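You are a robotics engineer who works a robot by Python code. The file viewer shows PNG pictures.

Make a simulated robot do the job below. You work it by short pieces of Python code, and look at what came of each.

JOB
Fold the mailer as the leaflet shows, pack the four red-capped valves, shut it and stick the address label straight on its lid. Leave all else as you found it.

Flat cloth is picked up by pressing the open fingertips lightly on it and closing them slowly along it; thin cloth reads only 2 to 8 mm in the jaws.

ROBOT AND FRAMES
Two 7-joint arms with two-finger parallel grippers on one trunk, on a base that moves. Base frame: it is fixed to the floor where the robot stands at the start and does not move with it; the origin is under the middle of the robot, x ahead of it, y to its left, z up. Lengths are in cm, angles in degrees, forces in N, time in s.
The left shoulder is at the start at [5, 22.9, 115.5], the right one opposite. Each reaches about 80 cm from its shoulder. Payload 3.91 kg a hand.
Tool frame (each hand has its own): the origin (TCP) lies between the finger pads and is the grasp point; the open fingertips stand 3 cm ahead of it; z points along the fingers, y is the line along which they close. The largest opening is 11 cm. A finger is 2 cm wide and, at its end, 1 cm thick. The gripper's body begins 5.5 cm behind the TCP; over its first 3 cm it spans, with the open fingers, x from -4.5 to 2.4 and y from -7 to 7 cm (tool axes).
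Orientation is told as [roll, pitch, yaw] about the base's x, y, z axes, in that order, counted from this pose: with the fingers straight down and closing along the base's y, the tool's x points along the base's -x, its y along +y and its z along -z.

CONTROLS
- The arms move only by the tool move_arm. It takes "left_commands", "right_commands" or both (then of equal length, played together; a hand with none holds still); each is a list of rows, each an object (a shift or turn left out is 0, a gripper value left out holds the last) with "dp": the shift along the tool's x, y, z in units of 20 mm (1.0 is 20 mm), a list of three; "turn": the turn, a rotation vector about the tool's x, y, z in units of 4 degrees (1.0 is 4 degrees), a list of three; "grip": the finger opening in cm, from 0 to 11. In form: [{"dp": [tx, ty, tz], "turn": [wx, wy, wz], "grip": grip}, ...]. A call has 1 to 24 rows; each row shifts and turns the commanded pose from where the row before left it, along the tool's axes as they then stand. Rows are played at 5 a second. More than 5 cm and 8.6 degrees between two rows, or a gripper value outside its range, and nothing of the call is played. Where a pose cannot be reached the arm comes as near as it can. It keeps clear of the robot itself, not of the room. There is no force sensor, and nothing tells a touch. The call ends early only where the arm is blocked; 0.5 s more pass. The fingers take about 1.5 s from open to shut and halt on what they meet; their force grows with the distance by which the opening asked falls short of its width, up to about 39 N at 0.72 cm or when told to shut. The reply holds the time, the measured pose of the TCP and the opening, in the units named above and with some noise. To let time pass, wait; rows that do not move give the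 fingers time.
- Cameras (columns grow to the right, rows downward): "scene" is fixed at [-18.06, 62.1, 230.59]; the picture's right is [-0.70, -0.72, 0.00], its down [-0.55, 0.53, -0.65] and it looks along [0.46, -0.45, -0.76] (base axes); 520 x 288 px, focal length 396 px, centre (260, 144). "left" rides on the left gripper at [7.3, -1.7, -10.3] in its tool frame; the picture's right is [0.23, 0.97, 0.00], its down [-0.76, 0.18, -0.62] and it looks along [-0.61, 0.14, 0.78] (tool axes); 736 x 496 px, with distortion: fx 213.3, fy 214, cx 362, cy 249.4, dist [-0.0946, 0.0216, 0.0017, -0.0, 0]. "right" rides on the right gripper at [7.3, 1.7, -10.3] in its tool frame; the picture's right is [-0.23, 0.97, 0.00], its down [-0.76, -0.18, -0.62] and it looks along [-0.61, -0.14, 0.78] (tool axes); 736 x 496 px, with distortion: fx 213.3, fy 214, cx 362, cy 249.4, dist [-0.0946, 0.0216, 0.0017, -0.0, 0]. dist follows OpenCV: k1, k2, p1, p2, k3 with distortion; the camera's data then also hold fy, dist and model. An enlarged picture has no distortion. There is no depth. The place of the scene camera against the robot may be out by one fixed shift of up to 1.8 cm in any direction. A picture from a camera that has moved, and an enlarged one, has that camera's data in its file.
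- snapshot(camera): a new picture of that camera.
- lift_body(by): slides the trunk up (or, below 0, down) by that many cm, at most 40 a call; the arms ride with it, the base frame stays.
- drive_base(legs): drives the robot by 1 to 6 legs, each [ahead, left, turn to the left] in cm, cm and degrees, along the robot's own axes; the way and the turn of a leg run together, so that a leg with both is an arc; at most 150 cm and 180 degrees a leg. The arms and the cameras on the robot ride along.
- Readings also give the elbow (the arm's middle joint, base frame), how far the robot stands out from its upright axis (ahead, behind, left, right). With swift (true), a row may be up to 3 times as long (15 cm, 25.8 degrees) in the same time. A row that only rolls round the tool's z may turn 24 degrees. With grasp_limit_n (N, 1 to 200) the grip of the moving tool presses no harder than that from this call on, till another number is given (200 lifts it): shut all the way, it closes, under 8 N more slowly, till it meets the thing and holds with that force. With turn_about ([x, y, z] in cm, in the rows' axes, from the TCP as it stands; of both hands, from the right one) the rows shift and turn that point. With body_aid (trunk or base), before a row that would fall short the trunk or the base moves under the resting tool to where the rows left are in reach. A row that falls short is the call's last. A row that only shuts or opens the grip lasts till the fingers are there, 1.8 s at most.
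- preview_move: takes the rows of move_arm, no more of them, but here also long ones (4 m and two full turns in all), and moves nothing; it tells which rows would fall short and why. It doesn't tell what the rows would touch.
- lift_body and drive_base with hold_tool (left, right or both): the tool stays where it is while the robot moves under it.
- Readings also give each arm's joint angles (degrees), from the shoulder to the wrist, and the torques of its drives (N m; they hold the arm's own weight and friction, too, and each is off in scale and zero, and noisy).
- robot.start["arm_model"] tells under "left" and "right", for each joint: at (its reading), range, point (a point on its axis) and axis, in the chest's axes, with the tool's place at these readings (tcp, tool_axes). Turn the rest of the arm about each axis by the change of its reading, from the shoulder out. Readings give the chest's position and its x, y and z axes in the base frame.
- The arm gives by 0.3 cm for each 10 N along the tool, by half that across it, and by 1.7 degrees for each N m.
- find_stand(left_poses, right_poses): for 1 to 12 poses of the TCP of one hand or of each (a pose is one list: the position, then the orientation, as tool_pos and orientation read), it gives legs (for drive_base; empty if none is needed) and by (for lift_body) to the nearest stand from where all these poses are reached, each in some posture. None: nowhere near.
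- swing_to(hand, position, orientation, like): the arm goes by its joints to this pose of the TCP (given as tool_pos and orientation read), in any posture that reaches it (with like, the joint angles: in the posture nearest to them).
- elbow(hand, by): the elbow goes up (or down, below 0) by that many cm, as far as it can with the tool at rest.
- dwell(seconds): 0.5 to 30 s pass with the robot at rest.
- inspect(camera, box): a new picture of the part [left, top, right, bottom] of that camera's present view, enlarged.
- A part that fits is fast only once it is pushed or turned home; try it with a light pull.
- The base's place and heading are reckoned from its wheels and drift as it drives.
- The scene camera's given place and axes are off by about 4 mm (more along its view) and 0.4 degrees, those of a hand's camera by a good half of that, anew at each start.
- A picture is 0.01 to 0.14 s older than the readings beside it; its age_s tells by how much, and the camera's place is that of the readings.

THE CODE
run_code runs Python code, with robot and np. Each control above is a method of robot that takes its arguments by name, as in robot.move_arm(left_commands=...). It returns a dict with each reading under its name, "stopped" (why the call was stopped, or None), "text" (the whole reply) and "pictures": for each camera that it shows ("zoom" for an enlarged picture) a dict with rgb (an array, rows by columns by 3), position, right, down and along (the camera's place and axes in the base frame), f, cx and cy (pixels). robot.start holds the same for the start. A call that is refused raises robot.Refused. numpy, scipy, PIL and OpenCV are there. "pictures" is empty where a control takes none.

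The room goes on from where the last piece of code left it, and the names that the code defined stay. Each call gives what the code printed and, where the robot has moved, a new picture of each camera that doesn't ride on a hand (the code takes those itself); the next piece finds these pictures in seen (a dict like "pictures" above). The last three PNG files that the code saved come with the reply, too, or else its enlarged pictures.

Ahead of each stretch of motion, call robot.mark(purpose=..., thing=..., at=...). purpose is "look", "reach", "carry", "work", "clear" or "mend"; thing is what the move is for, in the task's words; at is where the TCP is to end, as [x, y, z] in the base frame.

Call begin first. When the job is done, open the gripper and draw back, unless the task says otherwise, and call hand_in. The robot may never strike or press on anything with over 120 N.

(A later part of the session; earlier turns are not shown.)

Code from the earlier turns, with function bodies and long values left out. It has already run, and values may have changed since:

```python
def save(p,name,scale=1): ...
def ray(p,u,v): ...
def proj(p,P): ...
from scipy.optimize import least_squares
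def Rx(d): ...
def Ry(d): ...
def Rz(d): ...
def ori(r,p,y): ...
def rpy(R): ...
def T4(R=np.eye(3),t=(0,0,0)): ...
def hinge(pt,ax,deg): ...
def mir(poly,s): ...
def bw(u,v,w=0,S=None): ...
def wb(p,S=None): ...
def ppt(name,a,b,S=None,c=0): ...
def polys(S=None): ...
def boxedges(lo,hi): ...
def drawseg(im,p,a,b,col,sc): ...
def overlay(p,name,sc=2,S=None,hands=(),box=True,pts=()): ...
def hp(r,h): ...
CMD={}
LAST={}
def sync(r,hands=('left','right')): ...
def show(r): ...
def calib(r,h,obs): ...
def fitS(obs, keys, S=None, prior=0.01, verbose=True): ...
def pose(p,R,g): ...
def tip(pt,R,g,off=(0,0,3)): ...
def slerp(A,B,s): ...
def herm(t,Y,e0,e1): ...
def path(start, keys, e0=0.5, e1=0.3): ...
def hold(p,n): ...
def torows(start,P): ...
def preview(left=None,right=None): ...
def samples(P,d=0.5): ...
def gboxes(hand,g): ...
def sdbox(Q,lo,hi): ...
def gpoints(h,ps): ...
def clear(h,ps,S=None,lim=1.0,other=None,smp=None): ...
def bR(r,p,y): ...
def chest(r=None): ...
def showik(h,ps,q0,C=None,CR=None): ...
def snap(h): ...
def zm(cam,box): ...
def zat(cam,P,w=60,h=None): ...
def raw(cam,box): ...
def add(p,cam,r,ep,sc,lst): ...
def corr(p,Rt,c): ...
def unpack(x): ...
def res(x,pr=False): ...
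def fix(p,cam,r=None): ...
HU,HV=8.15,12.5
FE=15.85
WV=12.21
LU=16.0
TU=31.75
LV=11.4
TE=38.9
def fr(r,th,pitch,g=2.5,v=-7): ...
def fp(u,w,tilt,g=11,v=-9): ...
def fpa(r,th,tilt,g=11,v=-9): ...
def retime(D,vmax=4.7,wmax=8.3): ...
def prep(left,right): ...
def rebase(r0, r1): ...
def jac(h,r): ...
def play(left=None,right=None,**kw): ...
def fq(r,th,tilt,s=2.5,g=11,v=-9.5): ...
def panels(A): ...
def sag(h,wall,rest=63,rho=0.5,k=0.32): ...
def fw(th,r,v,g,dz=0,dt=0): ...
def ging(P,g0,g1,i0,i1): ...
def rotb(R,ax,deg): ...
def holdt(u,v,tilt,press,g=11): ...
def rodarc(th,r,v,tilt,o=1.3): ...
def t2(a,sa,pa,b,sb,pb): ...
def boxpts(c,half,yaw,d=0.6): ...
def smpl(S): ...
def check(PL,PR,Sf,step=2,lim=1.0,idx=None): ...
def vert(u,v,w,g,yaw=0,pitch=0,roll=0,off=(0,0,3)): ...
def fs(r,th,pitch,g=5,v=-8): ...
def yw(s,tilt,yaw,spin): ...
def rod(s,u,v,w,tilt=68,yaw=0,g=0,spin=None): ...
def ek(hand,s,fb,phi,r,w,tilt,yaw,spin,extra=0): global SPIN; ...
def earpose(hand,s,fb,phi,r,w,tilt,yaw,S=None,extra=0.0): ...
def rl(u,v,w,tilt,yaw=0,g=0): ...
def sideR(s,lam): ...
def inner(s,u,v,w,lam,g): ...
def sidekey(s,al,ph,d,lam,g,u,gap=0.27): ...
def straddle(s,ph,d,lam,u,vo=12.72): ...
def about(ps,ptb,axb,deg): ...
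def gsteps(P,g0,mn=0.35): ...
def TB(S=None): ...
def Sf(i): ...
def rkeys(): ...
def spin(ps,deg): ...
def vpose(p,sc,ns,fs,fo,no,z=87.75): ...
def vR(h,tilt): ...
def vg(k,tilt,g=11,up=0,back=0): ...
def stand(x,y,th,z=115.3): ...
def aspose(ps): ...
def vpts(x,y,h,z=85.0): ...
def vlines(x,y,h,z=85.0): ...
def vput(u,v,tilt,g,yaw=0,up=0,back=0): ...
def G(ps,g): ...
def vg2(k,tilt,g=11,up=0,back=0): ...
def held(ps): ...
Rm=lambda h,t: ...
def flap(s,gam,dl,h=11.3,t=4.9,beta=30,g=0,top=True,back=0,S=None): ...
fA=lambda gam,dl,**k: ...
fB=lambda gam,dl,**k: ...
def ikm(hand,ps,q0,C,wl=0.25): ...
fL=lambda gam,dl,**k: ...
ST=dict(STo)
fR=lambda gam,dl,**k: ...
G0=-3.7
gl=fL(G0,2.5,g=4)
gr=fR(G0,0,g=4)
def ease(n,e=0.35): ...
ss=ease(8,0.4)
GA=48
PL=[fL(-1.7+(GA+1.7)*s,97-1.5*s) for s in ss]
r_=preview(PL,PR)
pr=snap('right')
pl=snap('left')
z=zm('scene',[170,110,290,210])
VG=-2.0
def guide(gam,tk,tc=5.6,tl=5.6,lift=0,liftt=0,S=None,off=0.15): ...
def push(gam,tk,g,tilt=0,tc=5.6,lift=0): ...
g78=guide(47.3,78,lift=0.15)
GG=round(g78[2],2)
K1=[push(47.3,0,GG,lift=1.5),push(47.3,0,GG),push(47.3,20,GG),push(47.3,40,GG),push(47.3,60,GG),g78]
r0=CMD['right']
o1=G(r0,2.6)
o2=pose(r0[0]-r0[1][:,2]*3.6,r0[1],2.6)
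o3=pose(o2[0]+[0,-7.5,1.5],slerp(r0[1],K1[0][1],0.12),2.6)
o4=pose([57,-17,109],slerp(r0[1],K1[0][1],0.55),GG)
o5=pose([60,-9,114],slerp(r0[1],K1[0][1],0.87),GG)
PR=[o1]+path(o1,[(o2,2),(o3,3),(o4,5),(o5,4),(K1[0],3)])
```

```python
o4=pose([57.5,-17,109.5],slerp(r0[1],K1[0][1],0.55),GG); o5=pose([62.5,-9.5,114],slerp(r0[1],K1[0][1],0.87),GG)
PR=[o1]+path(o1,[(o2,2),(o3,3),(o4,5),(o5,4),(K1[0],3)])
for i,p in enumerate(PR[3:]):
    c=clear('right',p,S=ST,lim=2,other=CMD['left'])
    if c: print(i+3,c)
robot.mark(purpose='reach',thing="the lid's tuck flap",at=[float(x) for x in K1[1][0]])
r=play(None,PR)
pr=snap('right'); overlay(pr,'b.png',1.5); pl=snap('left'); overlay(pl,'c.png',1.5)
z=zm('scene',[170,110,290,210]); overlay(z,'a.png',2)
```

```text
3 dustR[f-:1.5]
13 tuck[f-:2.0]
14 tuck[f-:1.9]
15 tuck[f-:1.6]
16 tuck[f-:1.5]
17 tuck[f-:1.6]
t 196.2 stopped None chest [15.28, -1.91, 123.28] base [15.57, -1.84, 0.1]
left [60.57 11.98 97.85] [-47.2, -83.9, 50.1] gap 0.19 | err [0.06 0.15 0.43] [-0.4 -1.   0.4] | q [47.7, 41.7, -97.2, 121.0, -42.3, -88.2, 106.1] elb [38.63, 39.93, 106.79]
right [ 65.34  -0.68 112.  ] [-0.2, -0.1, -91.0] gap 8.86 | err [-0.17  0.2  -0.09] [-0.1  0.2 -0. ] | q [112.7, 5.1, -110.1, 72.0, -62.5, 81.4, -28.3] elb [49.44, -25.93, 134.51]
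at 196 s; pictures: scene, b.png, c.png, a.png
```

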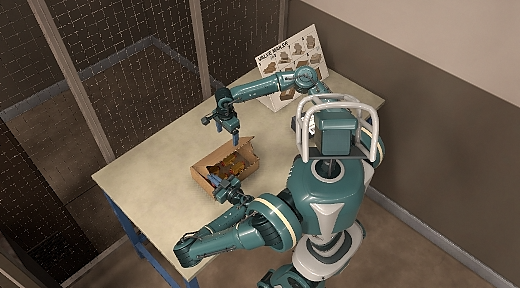

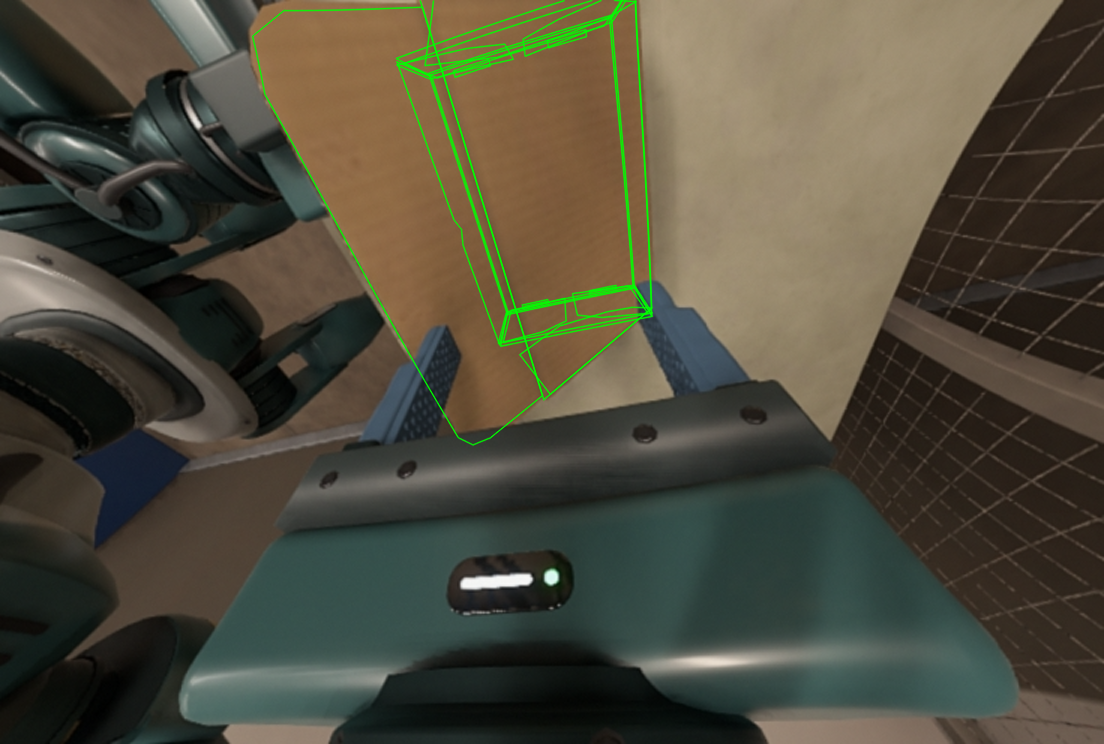

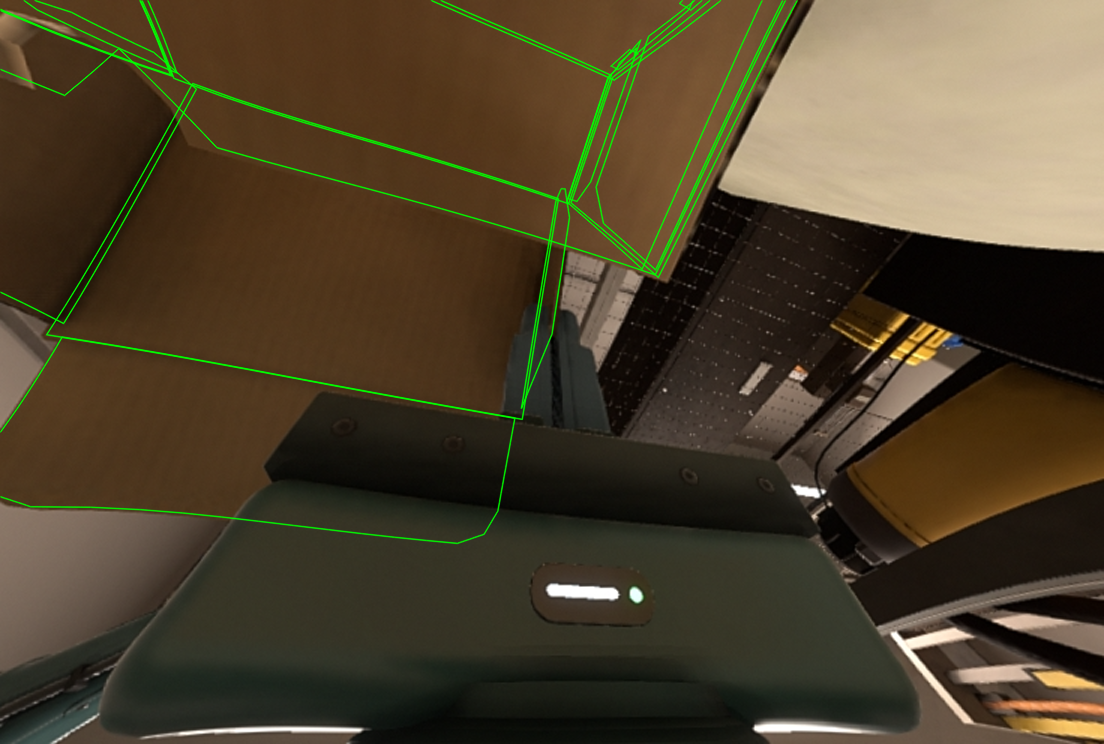

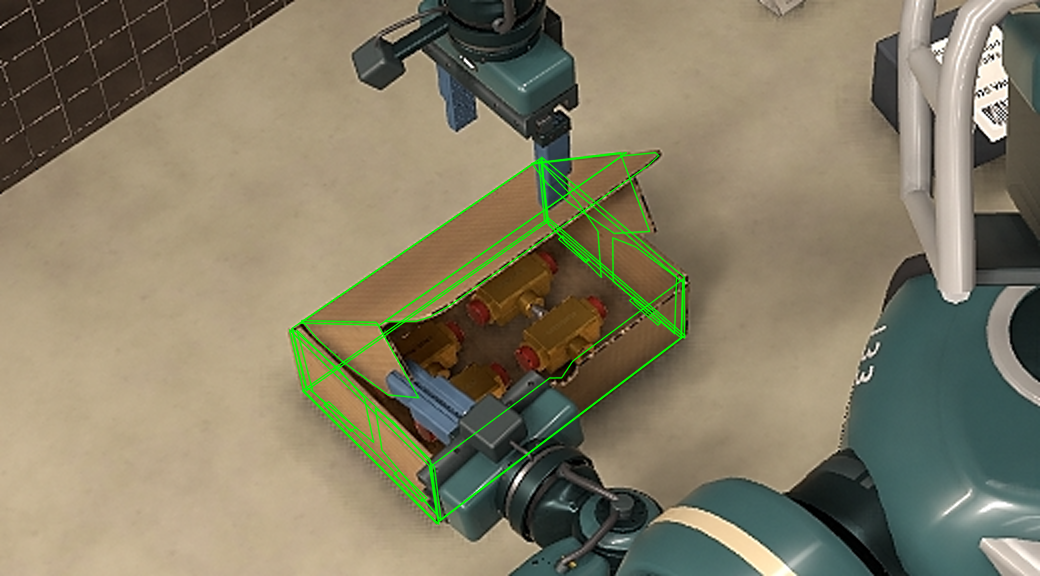

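```python
PR=path(CMD['right'],[(G(k,GG),n) for k,n in zip(K1[1:],(2,2,2,2,3))])
robot.mark(purpose='work',thing="the lid's tuck flap",at=[float(x) for x in K1[-1][0]])
r=play(None,PR); ST.update(tuck=78)
pr=snap('right'); overlay(pr,'b.png',1.5); pl=snap('left'); overlay(pl,'c.png',1.5)
z=zm('scene',[170,110,290,210]); overlay(z,'a.png',2)
```

```text
t 198.9 stopped None chest [15.49, -2.02, 123.21] base [15.57, -1.84, 0.1]
left [60.41 12.04 97.56] [-43.7, -83.6, 46.3] gap 0.19 | err [-0.1   0.21  0.14] [-0.4 -0.5  0.1] | q [47.7, 41.8, -97.3, 121.2, -42.0, -87.9, 105.9] elb [38.25, 40.14, 106.28]
right [ 63.19  -0.68 103.64] [-4.7, 0.2, -91.3] gap 8.87 | err [-0.15  0.17  0.21] [ 0.2  0.8 -0.3] | q [105.5, 5.4, -114.1, 76.1, -64.1, 74.7, -25.8] elb [50.45, -26.15, 130.57]
at 199 s; pictures: scene, b.png, c.png, a.png
```

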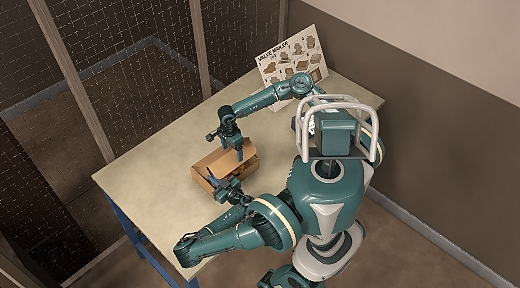

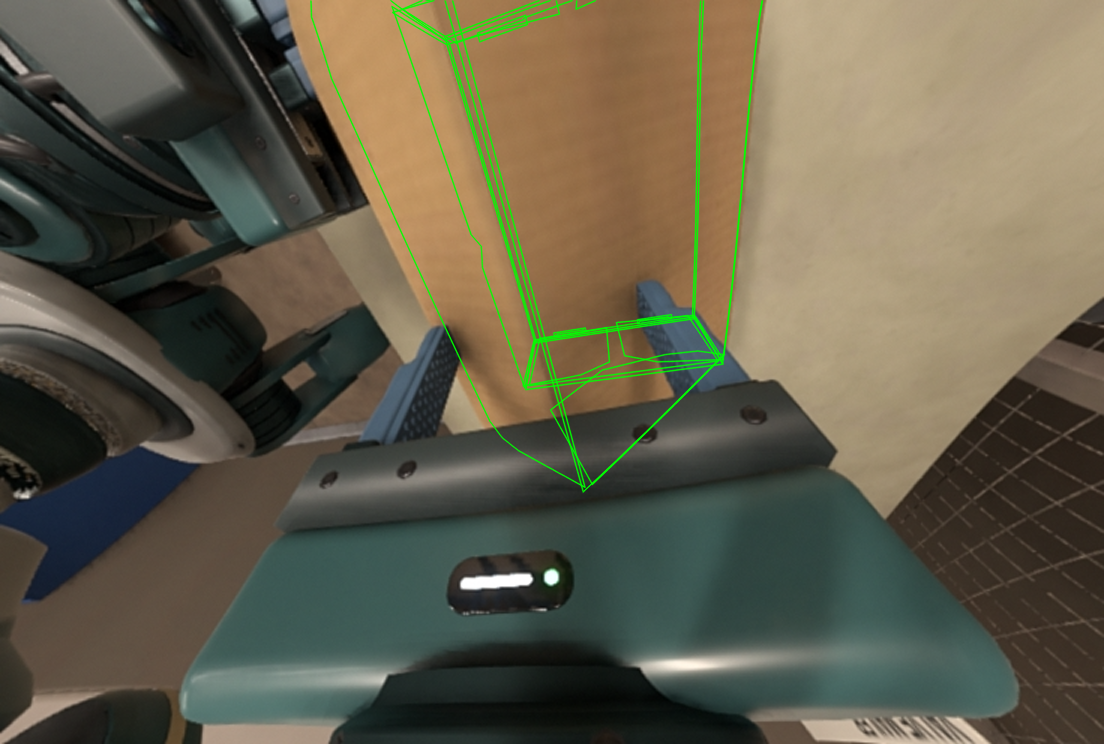

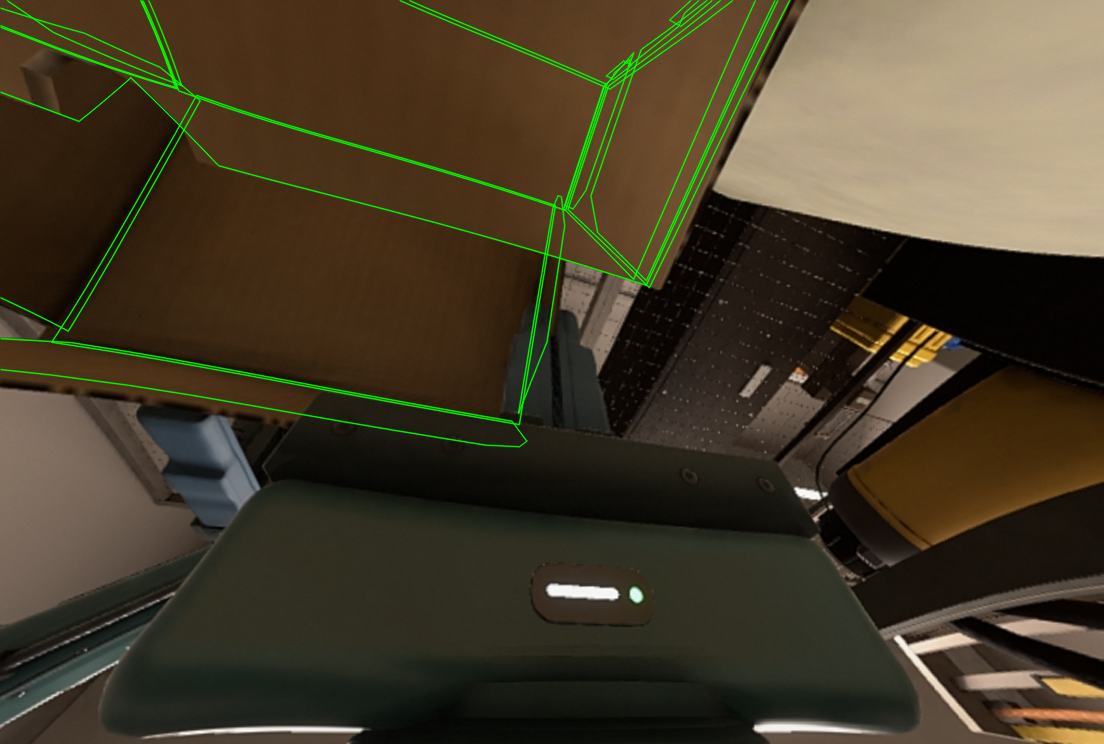

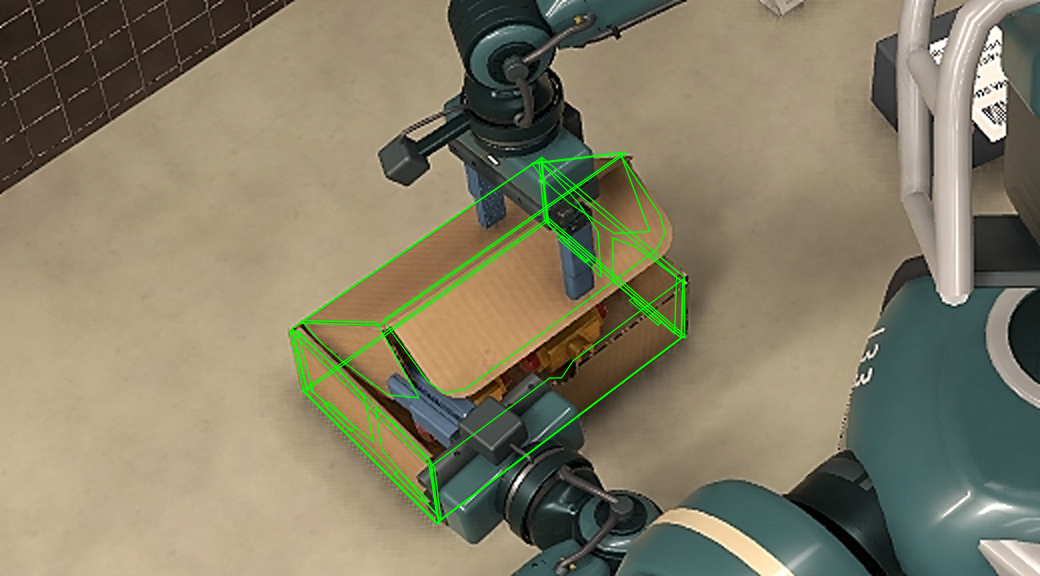

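```python
def fitE(obs,keys,S=None,prior=0.3):
    # obs: (pic,scale,panel,(a0,b0),(a1,b1),c,[pixels]) : pixels lie on that edge
    S=dict(S or ST); x0=np.array([S.get(k,0.) for k in keys],float)
    def f(x):
        Q=dict(S);Q.update(zip(keys,x)); P=panels(Q);B=TB(Q); res=[]
        for p,sc,n,e0,e1,c,px in obs:
            s=np.linspace(-0.1,1.1,60)[:,None]; L=np.array([*e0,c,1.])*(1-s)+np.array([*e1,c,1.])*s
            uv=proj(p,(L@(B@P[n][0]).T)[:,:3])*sc
            for q in px:
                i=min(np.argmin(np.linalg.norm(uv-q,axis=1)),58); d=uv[i+1]-uv[i]; d/=np.linalg.norm(d)+1e-9; e=np.array(q)-uv[i]; res.append(d[0]*e[1]-d[1]*e[0])
        return np.r_[res,(x-x0)*prior]
    s=least_squares(f,x0,diff_step=1e-3); S.update(zip(keys,[round(float(v),2) for v in s.x]))
    print({k:S[k] for k in keys},'res',s.fun[:-len(keys)].round(0)); return S
obs=[(pr,1.5,'tuck',(TE,-9),(TE,9),-0.135,[(328,110),(372,205),(415,305)]),
     (pl,1.5,'tuck',(TE,-9),(TE,9),-0.135,[(10,388),(270,423)]),
     (z,2,'tuck',(TE,-9),(TE,9),-0.135,[(500,374),(620,287)]),
     (z,2,'lid',(LU,LV),(TU,LV),-0.135,[(345,324),(380,326)]),
     (pr,1.5,'back',(LU,-WV),(LU,WV),-0.135,[(762,10),(735,270)]),
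     (z,2,'front',(-HU,-WV),(-HU,WV),-0.135,[(560,428),(660,357)])]
S2=fitE(obs,['lid','tuck','x'])
save(pr,'b.png',1.5); overlay(pr,'c.png',1.5,S=S2); overlay(z,'a.png',2,S=S2,hands=[hp(LAST,'right')])
h=hp(LAST,'right'); print(clear('right',pose(h[1],h[2],h[3]),S=S2,lim=2))
```

```text
{'lid': 49.01, 'tuck': 73.4, 'x': 66.46} res [-1. -2. -6. -2. -3. -1. -1. -2. -3. -1. -0.  3. -1.]
lid[f+:0.6] tuck[f-:0.3]
at 199 s; pictures: b.png, c.png, a.png
```

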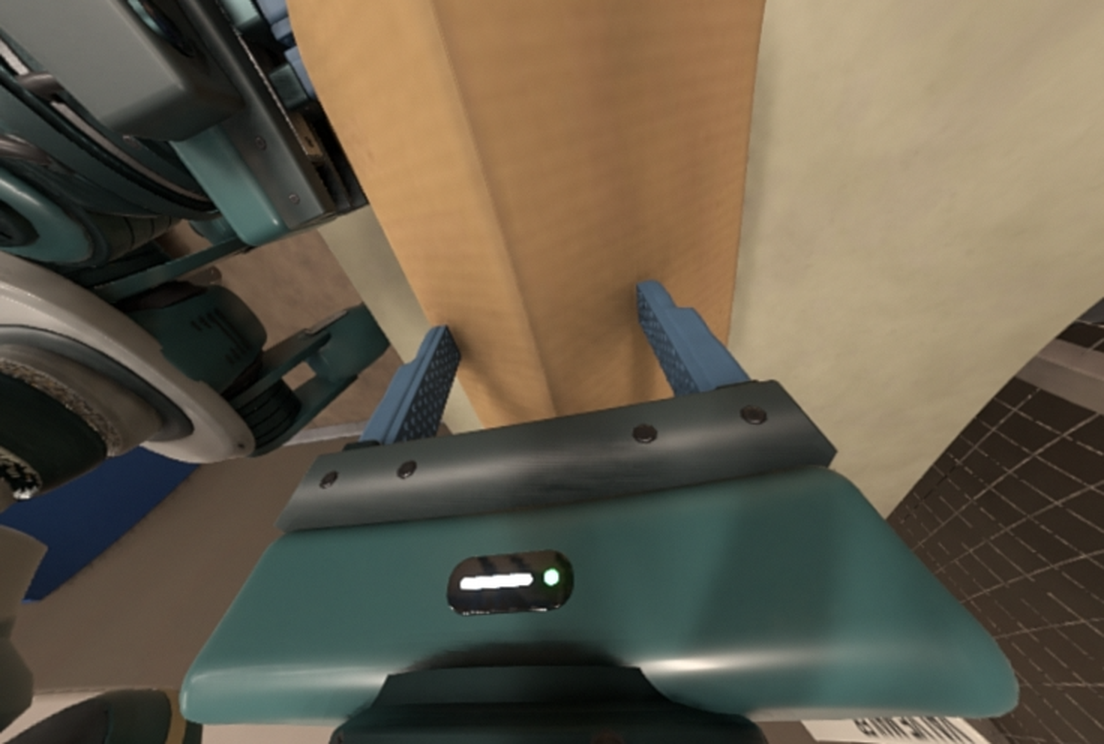

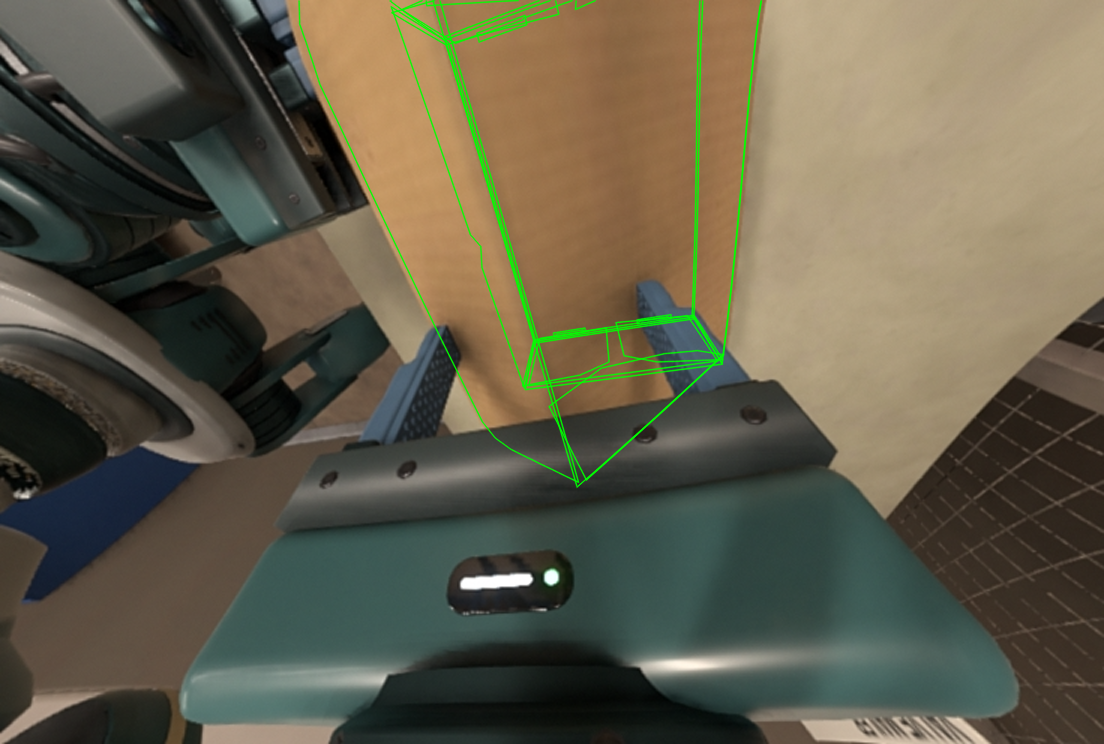

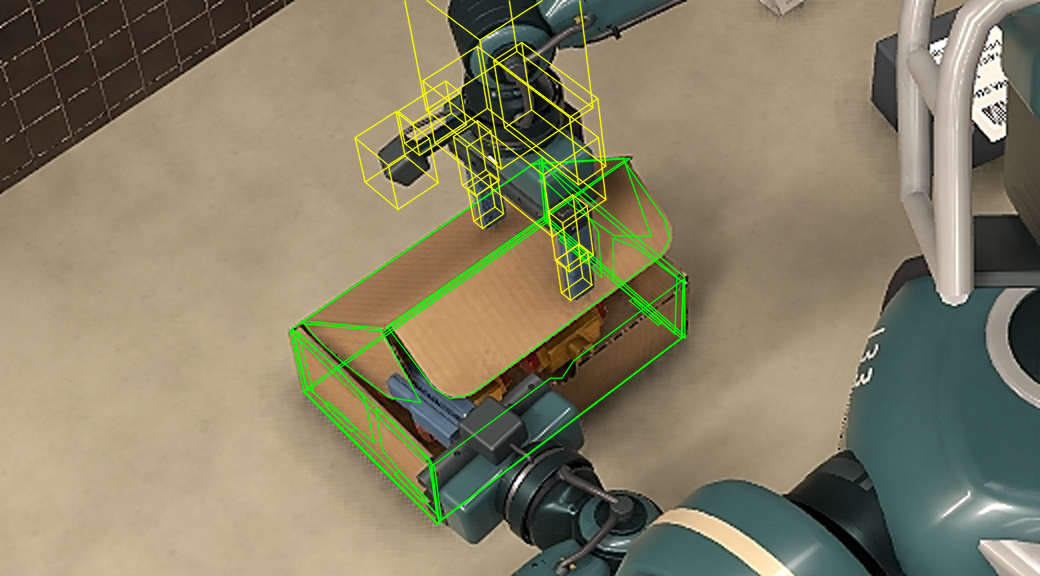

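```python
ST=S2
def gd(gam,tk,tc=5.5,tl=5.6,lt=-0.25,ll=0.0): return guide(gam,tk,tc=tc,tl=tl,liftt=lt,lift=ll)
k78=gd(49,78,tc=5.8,ll=0.05); print(k78[0],rpy(k78[1]),k78[2])
l0=CMD['left']; lo=pose(l0[0]+[0,0.35,0.0],l0[1],1.8); lb=pose(lo[0]-l0[1][:,2]*3.8+[0,0.6,-0.5],l0[1],1.8)
wait=tip([61,25,99],Rz(-55)@Ry(-25)@ori(0,0,0),0)
lm=pose([55,21,99.5],slerp(l0[1],wait[1],0.35),1.8)
PL=hold(l0,2)+hold(lo,2)+path(lo,[(lb,3),(lm,4),(wait,7)])
PR=path(CMD['right'],[(G(k78,8.55),2)]); PR+=hold(PR[-1],len(PL)-2)
check(PL,PR,dict(ST,tuck=78,dustL=88),step=1,lim=1.5); preview(PL,PR)
```

```text
[ 62.86796109  -0.83760538 102.89224689] [ -0.65285291   0.         -91.        ] 8.766127185038531
0 L tuck[F-:0.3 F+:0.9] dustL[f+:-0.4 f-:0.5 F+:1.1] | R lid[f+:0.3] tuck[f-:0.1]
1 L tuck[F-:0.3 F+:0.9] dustL[f+:-0.4 f-:0.5 F+:1.1] | R lid[f+:0.2] tuck[f-:-0.1]
2 L tuck[F-:0.3] dustL[f+:0.3 f-:1.1 F+:1.2] | R lid[f+:0.2] tuck[f-:-0.1]
3 L tuck[F-:0.3] dustL[f+:0.3 f-:1.1 F+:1.2] | R lid[f+:0.2] tuck[f-:-0.1]
4 L tuck[F-:0.4 f-:1.5] dustL[f+:0.5 f-:1.0] | R lid[f+:0.2] tuck[f-:-0.1]
5 L tuck[F-:0.6 f-:0.8] dustL[f+:0.7 f-:1.1] | R lid[f+:0.2] tuck[f-:-0.1]
6 L tuck[f-:1.0 F-:1.2] | R lid[f+:0.2] tuck[f-:-0.1]
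7 L tuck[f-:1.3] | R lid[f+:0.2] tuck[f-:-0.1]
8 L  | R lid[f+:0.2] tuck[f-:-0.1]
9 L  | R lid[f+:0.2] tuck[f-:-0.1]
10 L  | R lid[f+:0.2] tuck[f-:-0.1]
11 L  | R lid[f+:0.2] tuck[f-:-0.1]
12 L  | R lid[f+:0.2] tuck[f-:-0.1]
13 L  | R lid[f+:0.2] tuck[f-:-0.1]
14 L  | R lid[f+:0.2] tuck[f-:-0.1]
15 L  | R lid[f+:0.2] tuck[f-:-0.1]
16 L  | R lid[f+:0.2] tuck[f-:-0.1]
17 L  | R lid[f+:0.2] tuck[f-:-0.1]
preview(20): every row is in reach
at 199 s; pictures: scene
```

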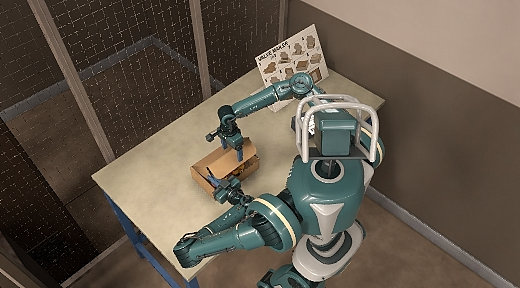

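```python
ka=gd(51,90,tc=5.6); kb=gd(56,102,tc=5.4)
P2=path(G(k78,8.55),[(ka,4),(kb,5)]); gs=np.interp(np.arange(1,10)+0.5,[0,4,9],[8.55,ka[2],kb[2]])
P2=gsteps([G(p,float(g)) for p,g in zip(P2,gs)],8.55,0.32); print([round(p[2],2) for p in P2],kb[2])
if abs(P2[-1][2]-kb[2])>0.05:
    j=[i for i,p in enumerate(P2) if p[2]==P2[-1][2]]
    for i in j: P2[i][2]=kb[2]
print([round(p[2],2) for p in P2])
PR=PR[:9]+P2
robot.mark(purpose='work',thing="the lid's tuck flap",at=[float(x) for x in kb[0]])
r=play(PL,PR); ST.update(lid=56,tuck=102,dustL=88,dustR=88)
pr=snap('right'); overlay(pr,'b.png',1.5); pl=snap('left'); overlay(pl,'c.png',1.5)
z=zm('scene',[180,125,280,208]); overlay(z,'a.png',2)
```

```text
[8.55, 8.06, 8.06, 7.67, 7.67, 7.27, 7.27, 6.86, 6.86] 6.7593239169353785
[8.55, 8.06, 8.06, 7.67, 7.67, 7.27, 7.27, 6.76, 6.76]
t 203.2 stopped None chest [15.48, -2.05, 123.58] base [15.57, -1.84, 0.1]
left [ 60.3   26.22 101.91] [0.2, -25.3, -55.4] gap 0.02 | err [0.03 0.18 0.19] [-0.1 -0.3 -0.3] | q [87.3, 73.0, -95.3, 111.9, 94.1, -58.9, -18.9] elb [31.46, 49.95, 122.98]
right [ 62.22  -0.74 100.73] [15.5, 0.3, -90.9] gap 6.8 | err [-0.11  0.09 -0.06] [0.3 0.5 0.1] | q [110.9, 5.1, -122.6, 95.1, -86.7, 57.6, -1.6] elb [49.81, -26.25, 133.64]
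at 203 s; pictures: scene, b.png, c.png, a.png
```

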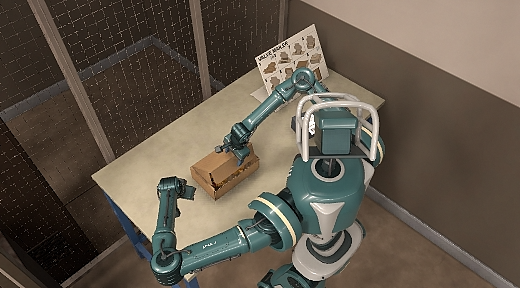

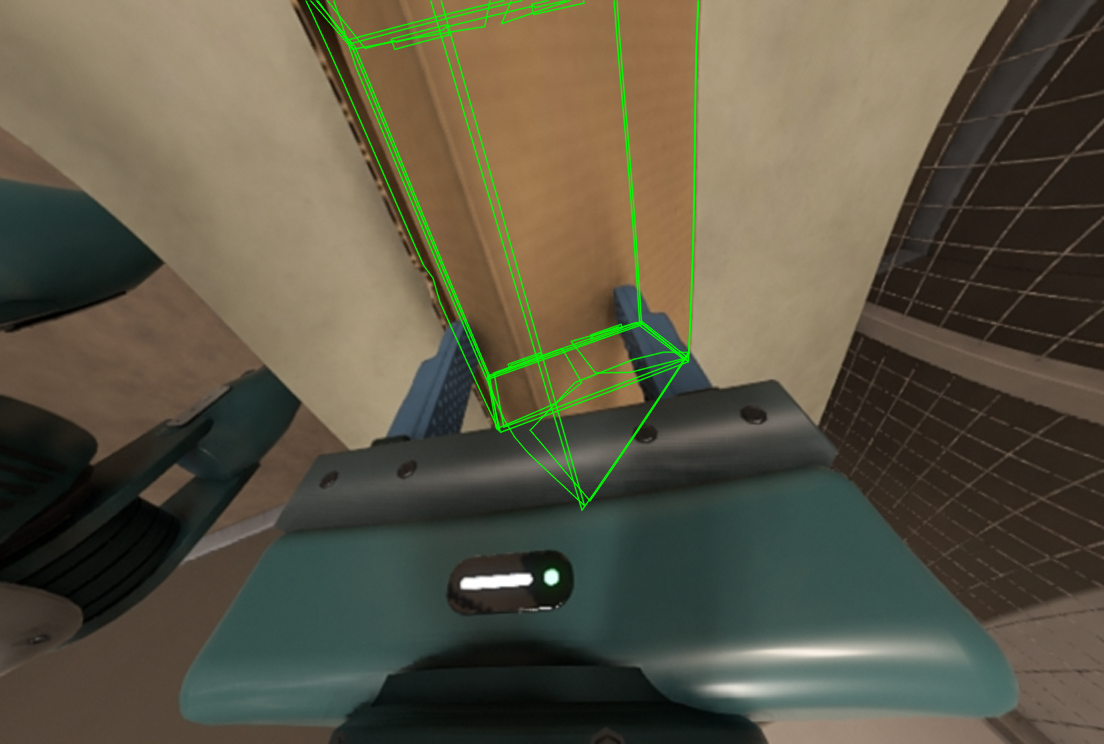

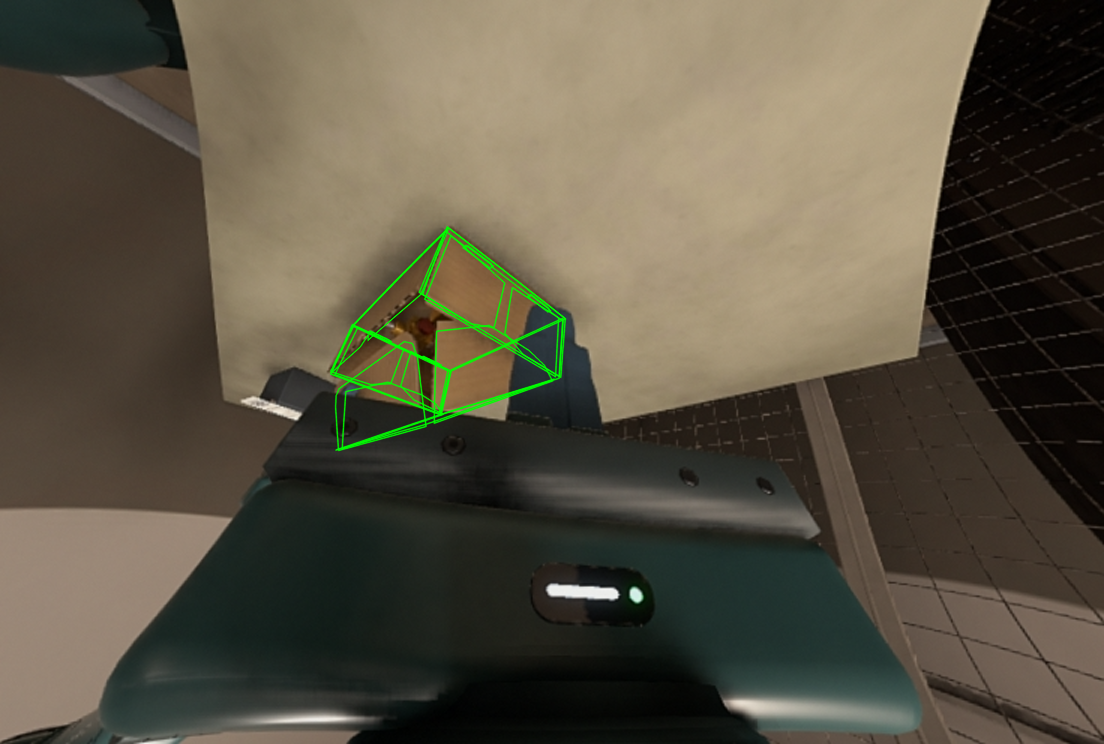

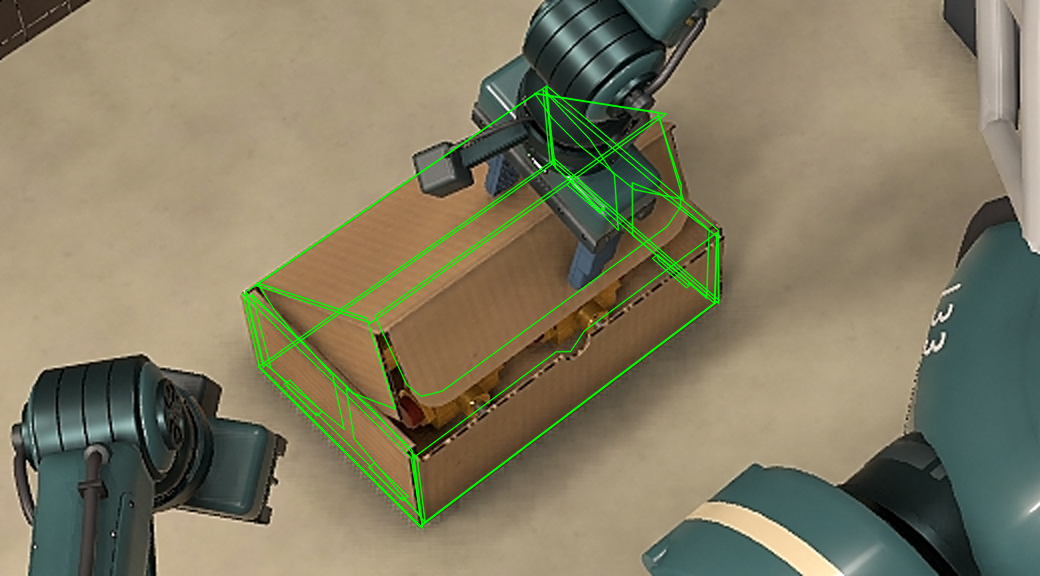

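```python
zl=zm('left',[215,140,345,280]); save(zl,'b.png',1.5)
zr=zm('right',[180,0,400,260]); save(zr,'c.png',1.5)
save(z,'a.png',2)
```

```text
at 203 s; pictures: b.png, c.png, a.png
```

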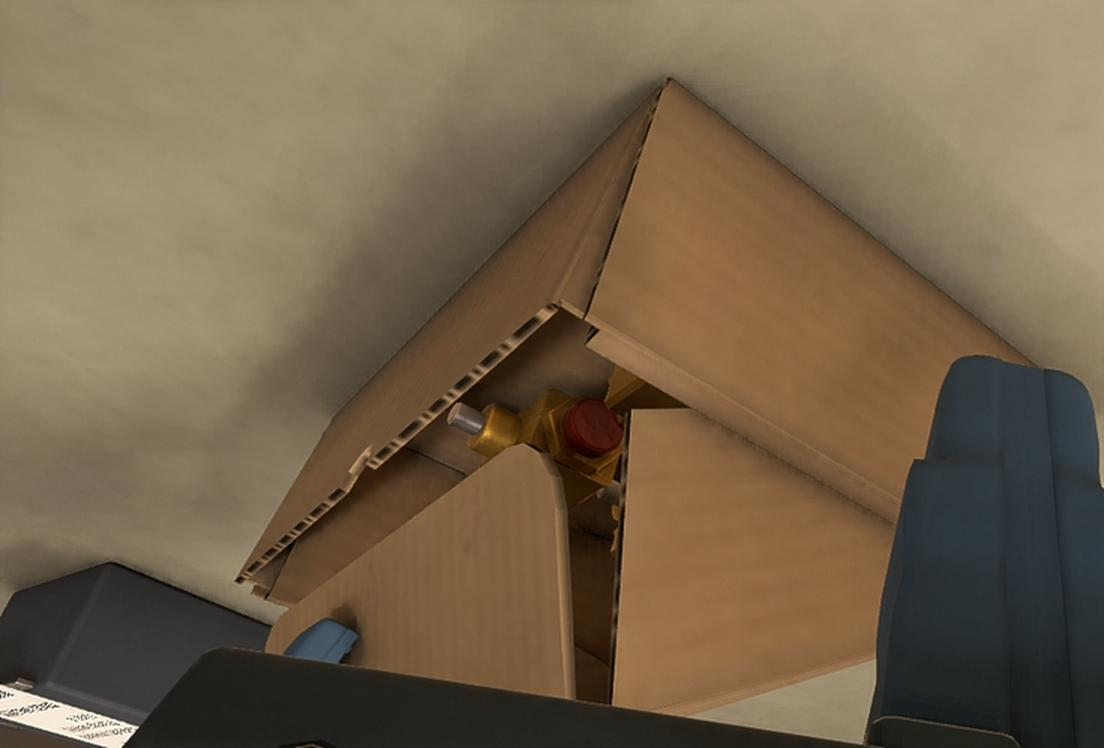

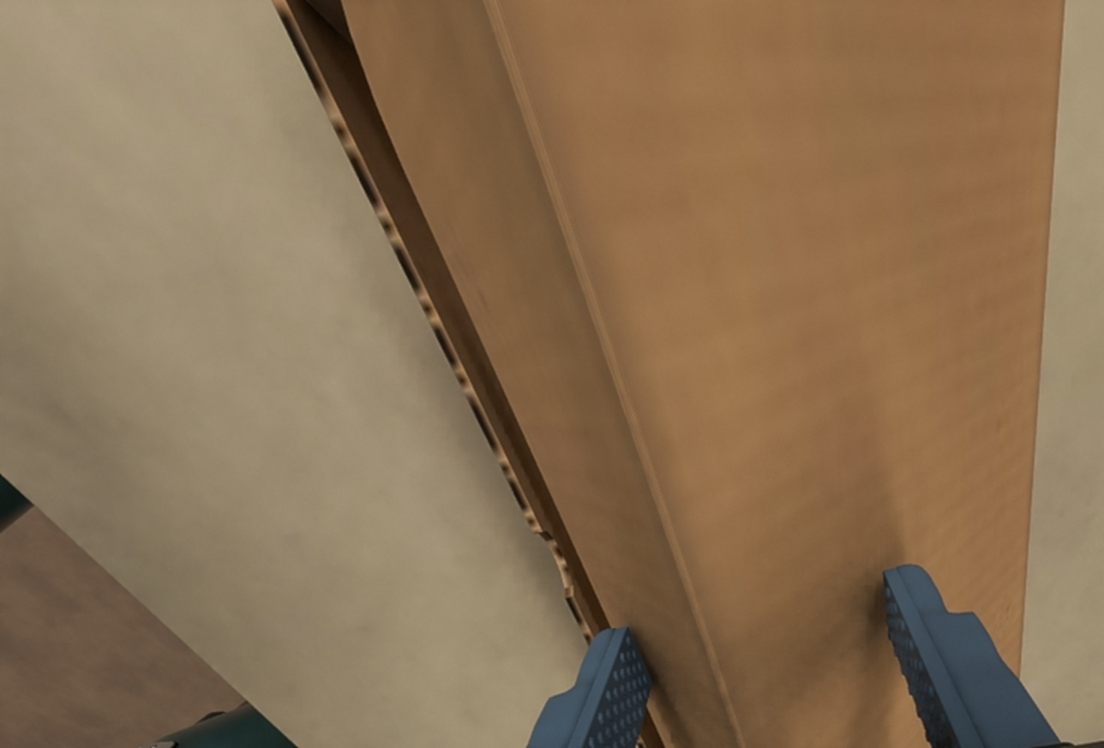

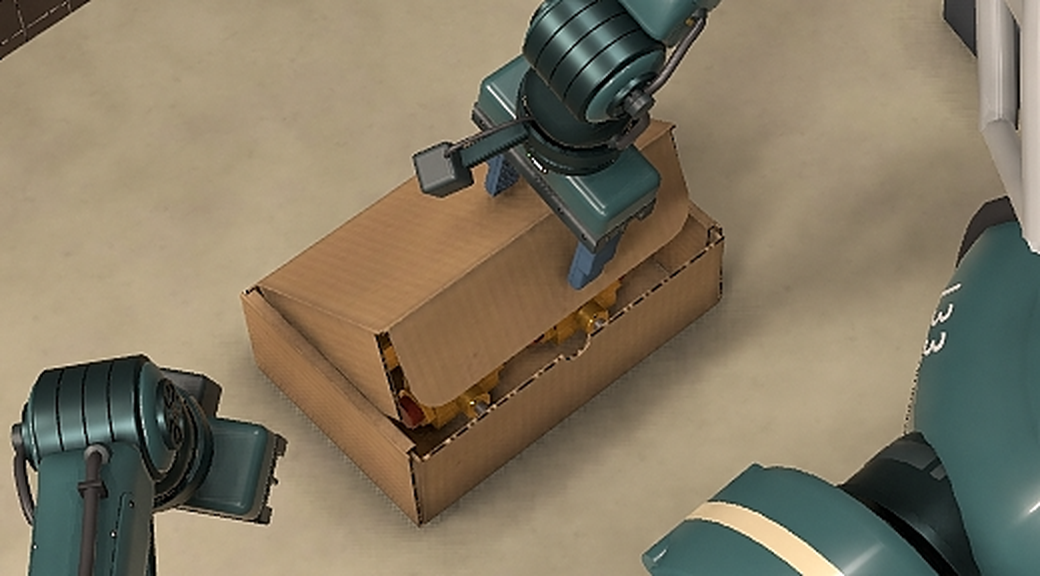

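```python
def vline(obs,S=None):
    # edges that run along the box's v: returns (u,w)
    S=S or ST; Rb=Rz(S['yaw']); A=[];b=[]
    for p,sc,px in obs:
        for u,v in px:
            o,w=ray(p,u/sc,v/sc); o=(o-[S['x'],S['y'],S['z']])@Rb; w=w@Rb; n=np.array([-w[2],w[0]]); n/=np.linalg.norm(n); A.append(n); b.append(n@o[[0,2]])
    A=np.array(A);b=np.array(b); x=np.linalg.lstsq(A,b,rcond=None)[0]; print(x.round(2),(A@x-b).round(2)); return x
te=vline([(zl,1.5,[(510,450),(330,575)]),(zr,1.5,[(395,150),(590,600)]),(z,2,[(470,392),(650,257)])])
ri=vline([(zl,1.5,[(558,312),(378,467),(245,583)]),(zr,1.5,[(288,0),(545,528)]),(z,2,[(450,436),(690,255)])])
cr=vline([(zr,1.5,[(492,0),(740,745)]),(z,2,[(392,330),(660,135)])])
hi=vline([(zr,1.5,[(1064,0),(1022,670)]),(z,2,[(262,286),(410,180)])])
H=hi+[-0.1,-0.1]; print('R tuck',np.linalg.norm(te-H),'R rim',np.linalg.norm(ri-H),'crease',np.linalg.norm(cr-H),np.degrees(np.arctan2(cr[1]-H[1],H[0]-cr[0])), 'tip elev',np.degrees(np.arctan2(te[1]-H[1],H[0]-te[0])))
h=hp(LAST,'right'); print('fingers',wb(h[1]+h[2]@[0,-h[3]/2,3]).round(2),wb(h[1]+h[2]@[0,h[3]/2,3]).round(2))
print(wb(ppt('lid',LU,0)),wb(ppt('lid',TU,0)),wb(ppt('tuck',TE,0)),wb(ppt('front',-FE,0)))
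```

```text
[-7.73  9.24] [-0.19 -0.06 -0.08  0.1   0.18  0.06]
[-8.49  7.49] [ 0.07  0.04 -0.03  0.07 -0.09  0.04 -0.1 ]
[-5.16 15.67] [-0.   0.   0.1 -0.1]
[ 4.69 12.49] [ 0.04 -0.03  0.11 -0.12]
R tuck 12.713839470820842 R rim 13.967647621752583 crease 10.290999284825775 18.602158441289205 tip elev -14.311983755931314
fingers [-6.68 -1.9  11.65] [-0.13 -1.9  13.47]
[ 8.21243645e+00 -4.44089210e-16  7.61231464e+00] [-4.68920824e+00 -4.44089210e-16  1.66461435e+01] [-7.28870524e+00 -4.44089210e-16  1.01202285e+01] [-8.28880532e+00 -4.44089210e-16  7.56984630e+00]
at 203 s; pictures: none, as the robot has not moved
```

```python
r0=CMD['right']; HG=(8.2,0,7.61)
P=[about(r0,HG,(0,-1,0),10*s) for s in ease(4,0.6)]
print([wb(p[0]+p[1]@[0,-p[2]/2-1,3]).round(2) for p in P])
robot.mark(purpose='work',thing="the mailer's lid, to shut it",at=[float(x) for x in P[-1][0]])
r=play(None,P)
zl=zm('left',[215,140,345,280]); save(zl,'b.png',1.5)
zr=zm('right',[180,0,400,260]); save(zr,'c.png',1.5)
z=zm('scene',[180,125,280,208]); save(z,'a.png',2)
```

```text
[array([-7.59, -2.  , 10.88]), array([-7.75, -2.  , 10.04]), array([-7.85, -2.  ,  9.18]), array([-7.9 , -2.  ,  8.64])]
t 204.3 stopped None chest [15.48, -2.09, 123.72] base [15.57, -1.84, 0.1]
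left [ 60.21  26.08 101.81] [0.2, -25.2, -55.4] gap 0.02 | err [-0.06  0.04  0.09] [-0.1 -0.3 -0.3] | q [87.2, 73.0, -95.5, 111.9, 93.8, -58.5, -18.7] elb [31.48, 50.17, 122.85]
right [60.97 -0.76 98.55] [25.8, 0.1, -90.9] gap 6.8 | err [-0.18  0.05  0.02] [0.1 0.2 0.1] | q [112.9, 0.7, -129.1, 102.7, -103.5, 53.2, 18.5] elb [49.72, -23.74, 134.68]
at 204 s; pictures: scene, b.png, c.png, a.png
```

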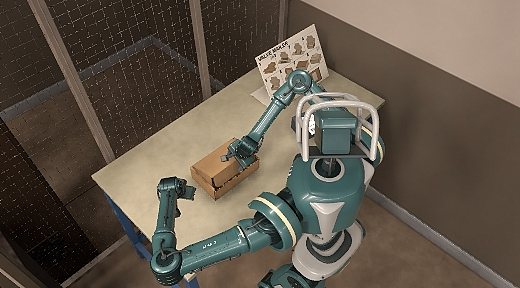

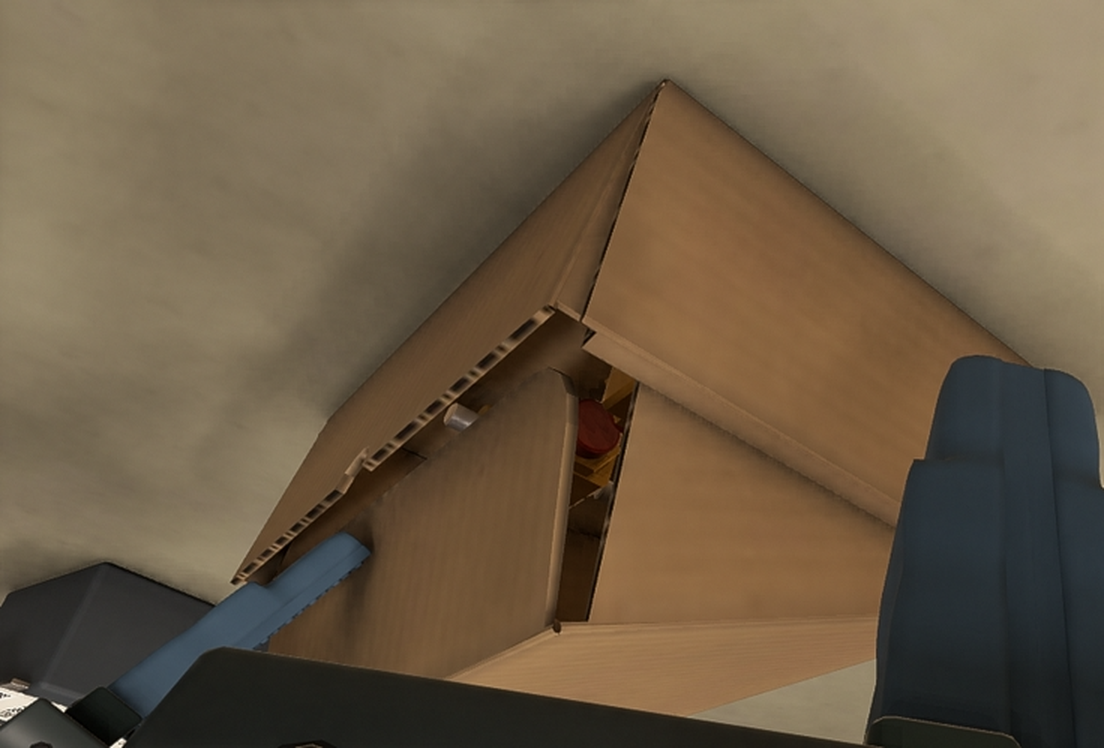

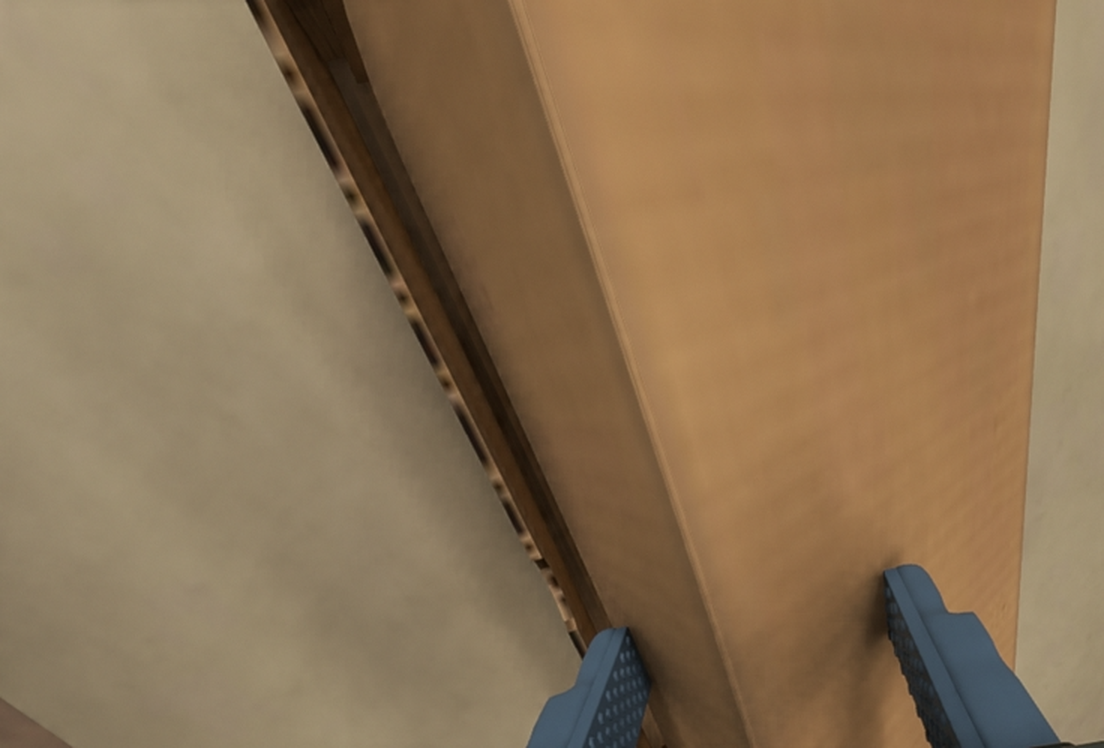

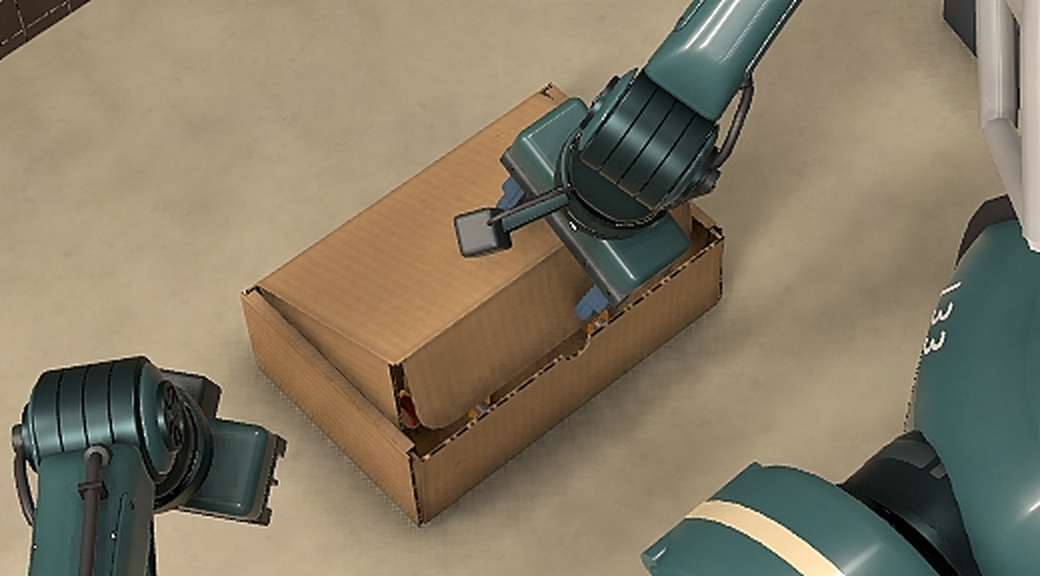

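```python
te=vline([(zl,1.5,[(540,372),(425,458),(380,493)]),(zr,1.5,[(410,170),(590,590)]),(z,2,[(462,414),(560,340)])])
ri=vline([(zl,1.5,[(555,314),(374,469),(240,584)]),(zr,1.5,[(262,0),(540,552)]),(z,2,[(450,436),(690,255)])])
cr=vline([(zl,1.5,[(553,628),(455,676)]),(zr,1.5,[(515,0),(745,745)]),(z,2,[(404,362),(555,250)])])
print('R',np.linalg.norm(te-[8.2,7.61]),'lid elev',np.degrees(np.arctan2(cr[1]-7.75,8.2-cr[0])))
h=hp(LAST,'right'); print('fingers',wb(h[1]+h[2]@[0,-h[3]/2,3]).round(2),wb(h[1]+h[2]@[0,h[3]/2,3]).round(2))
```

```text
[-7.51  6.92] [-0.04  0.08  0.11 -0.09  0.06 -0.02 -0.09]
[-8.47  7.44] [ 0.05  0.04  0.02  0.05 -0.08  0.03 -0.11]
[-6.22 14.  ] [-0.06 -0.11 -0.12 -0.01  0.22  0.07]
R 15.723767129699466 lid elev 23.446360497023687
fingers [-7.21 -1.95  9.09] [-1.09 -1.95 12.05]
at 204 s; pictures: none, as the robot has not moved
```

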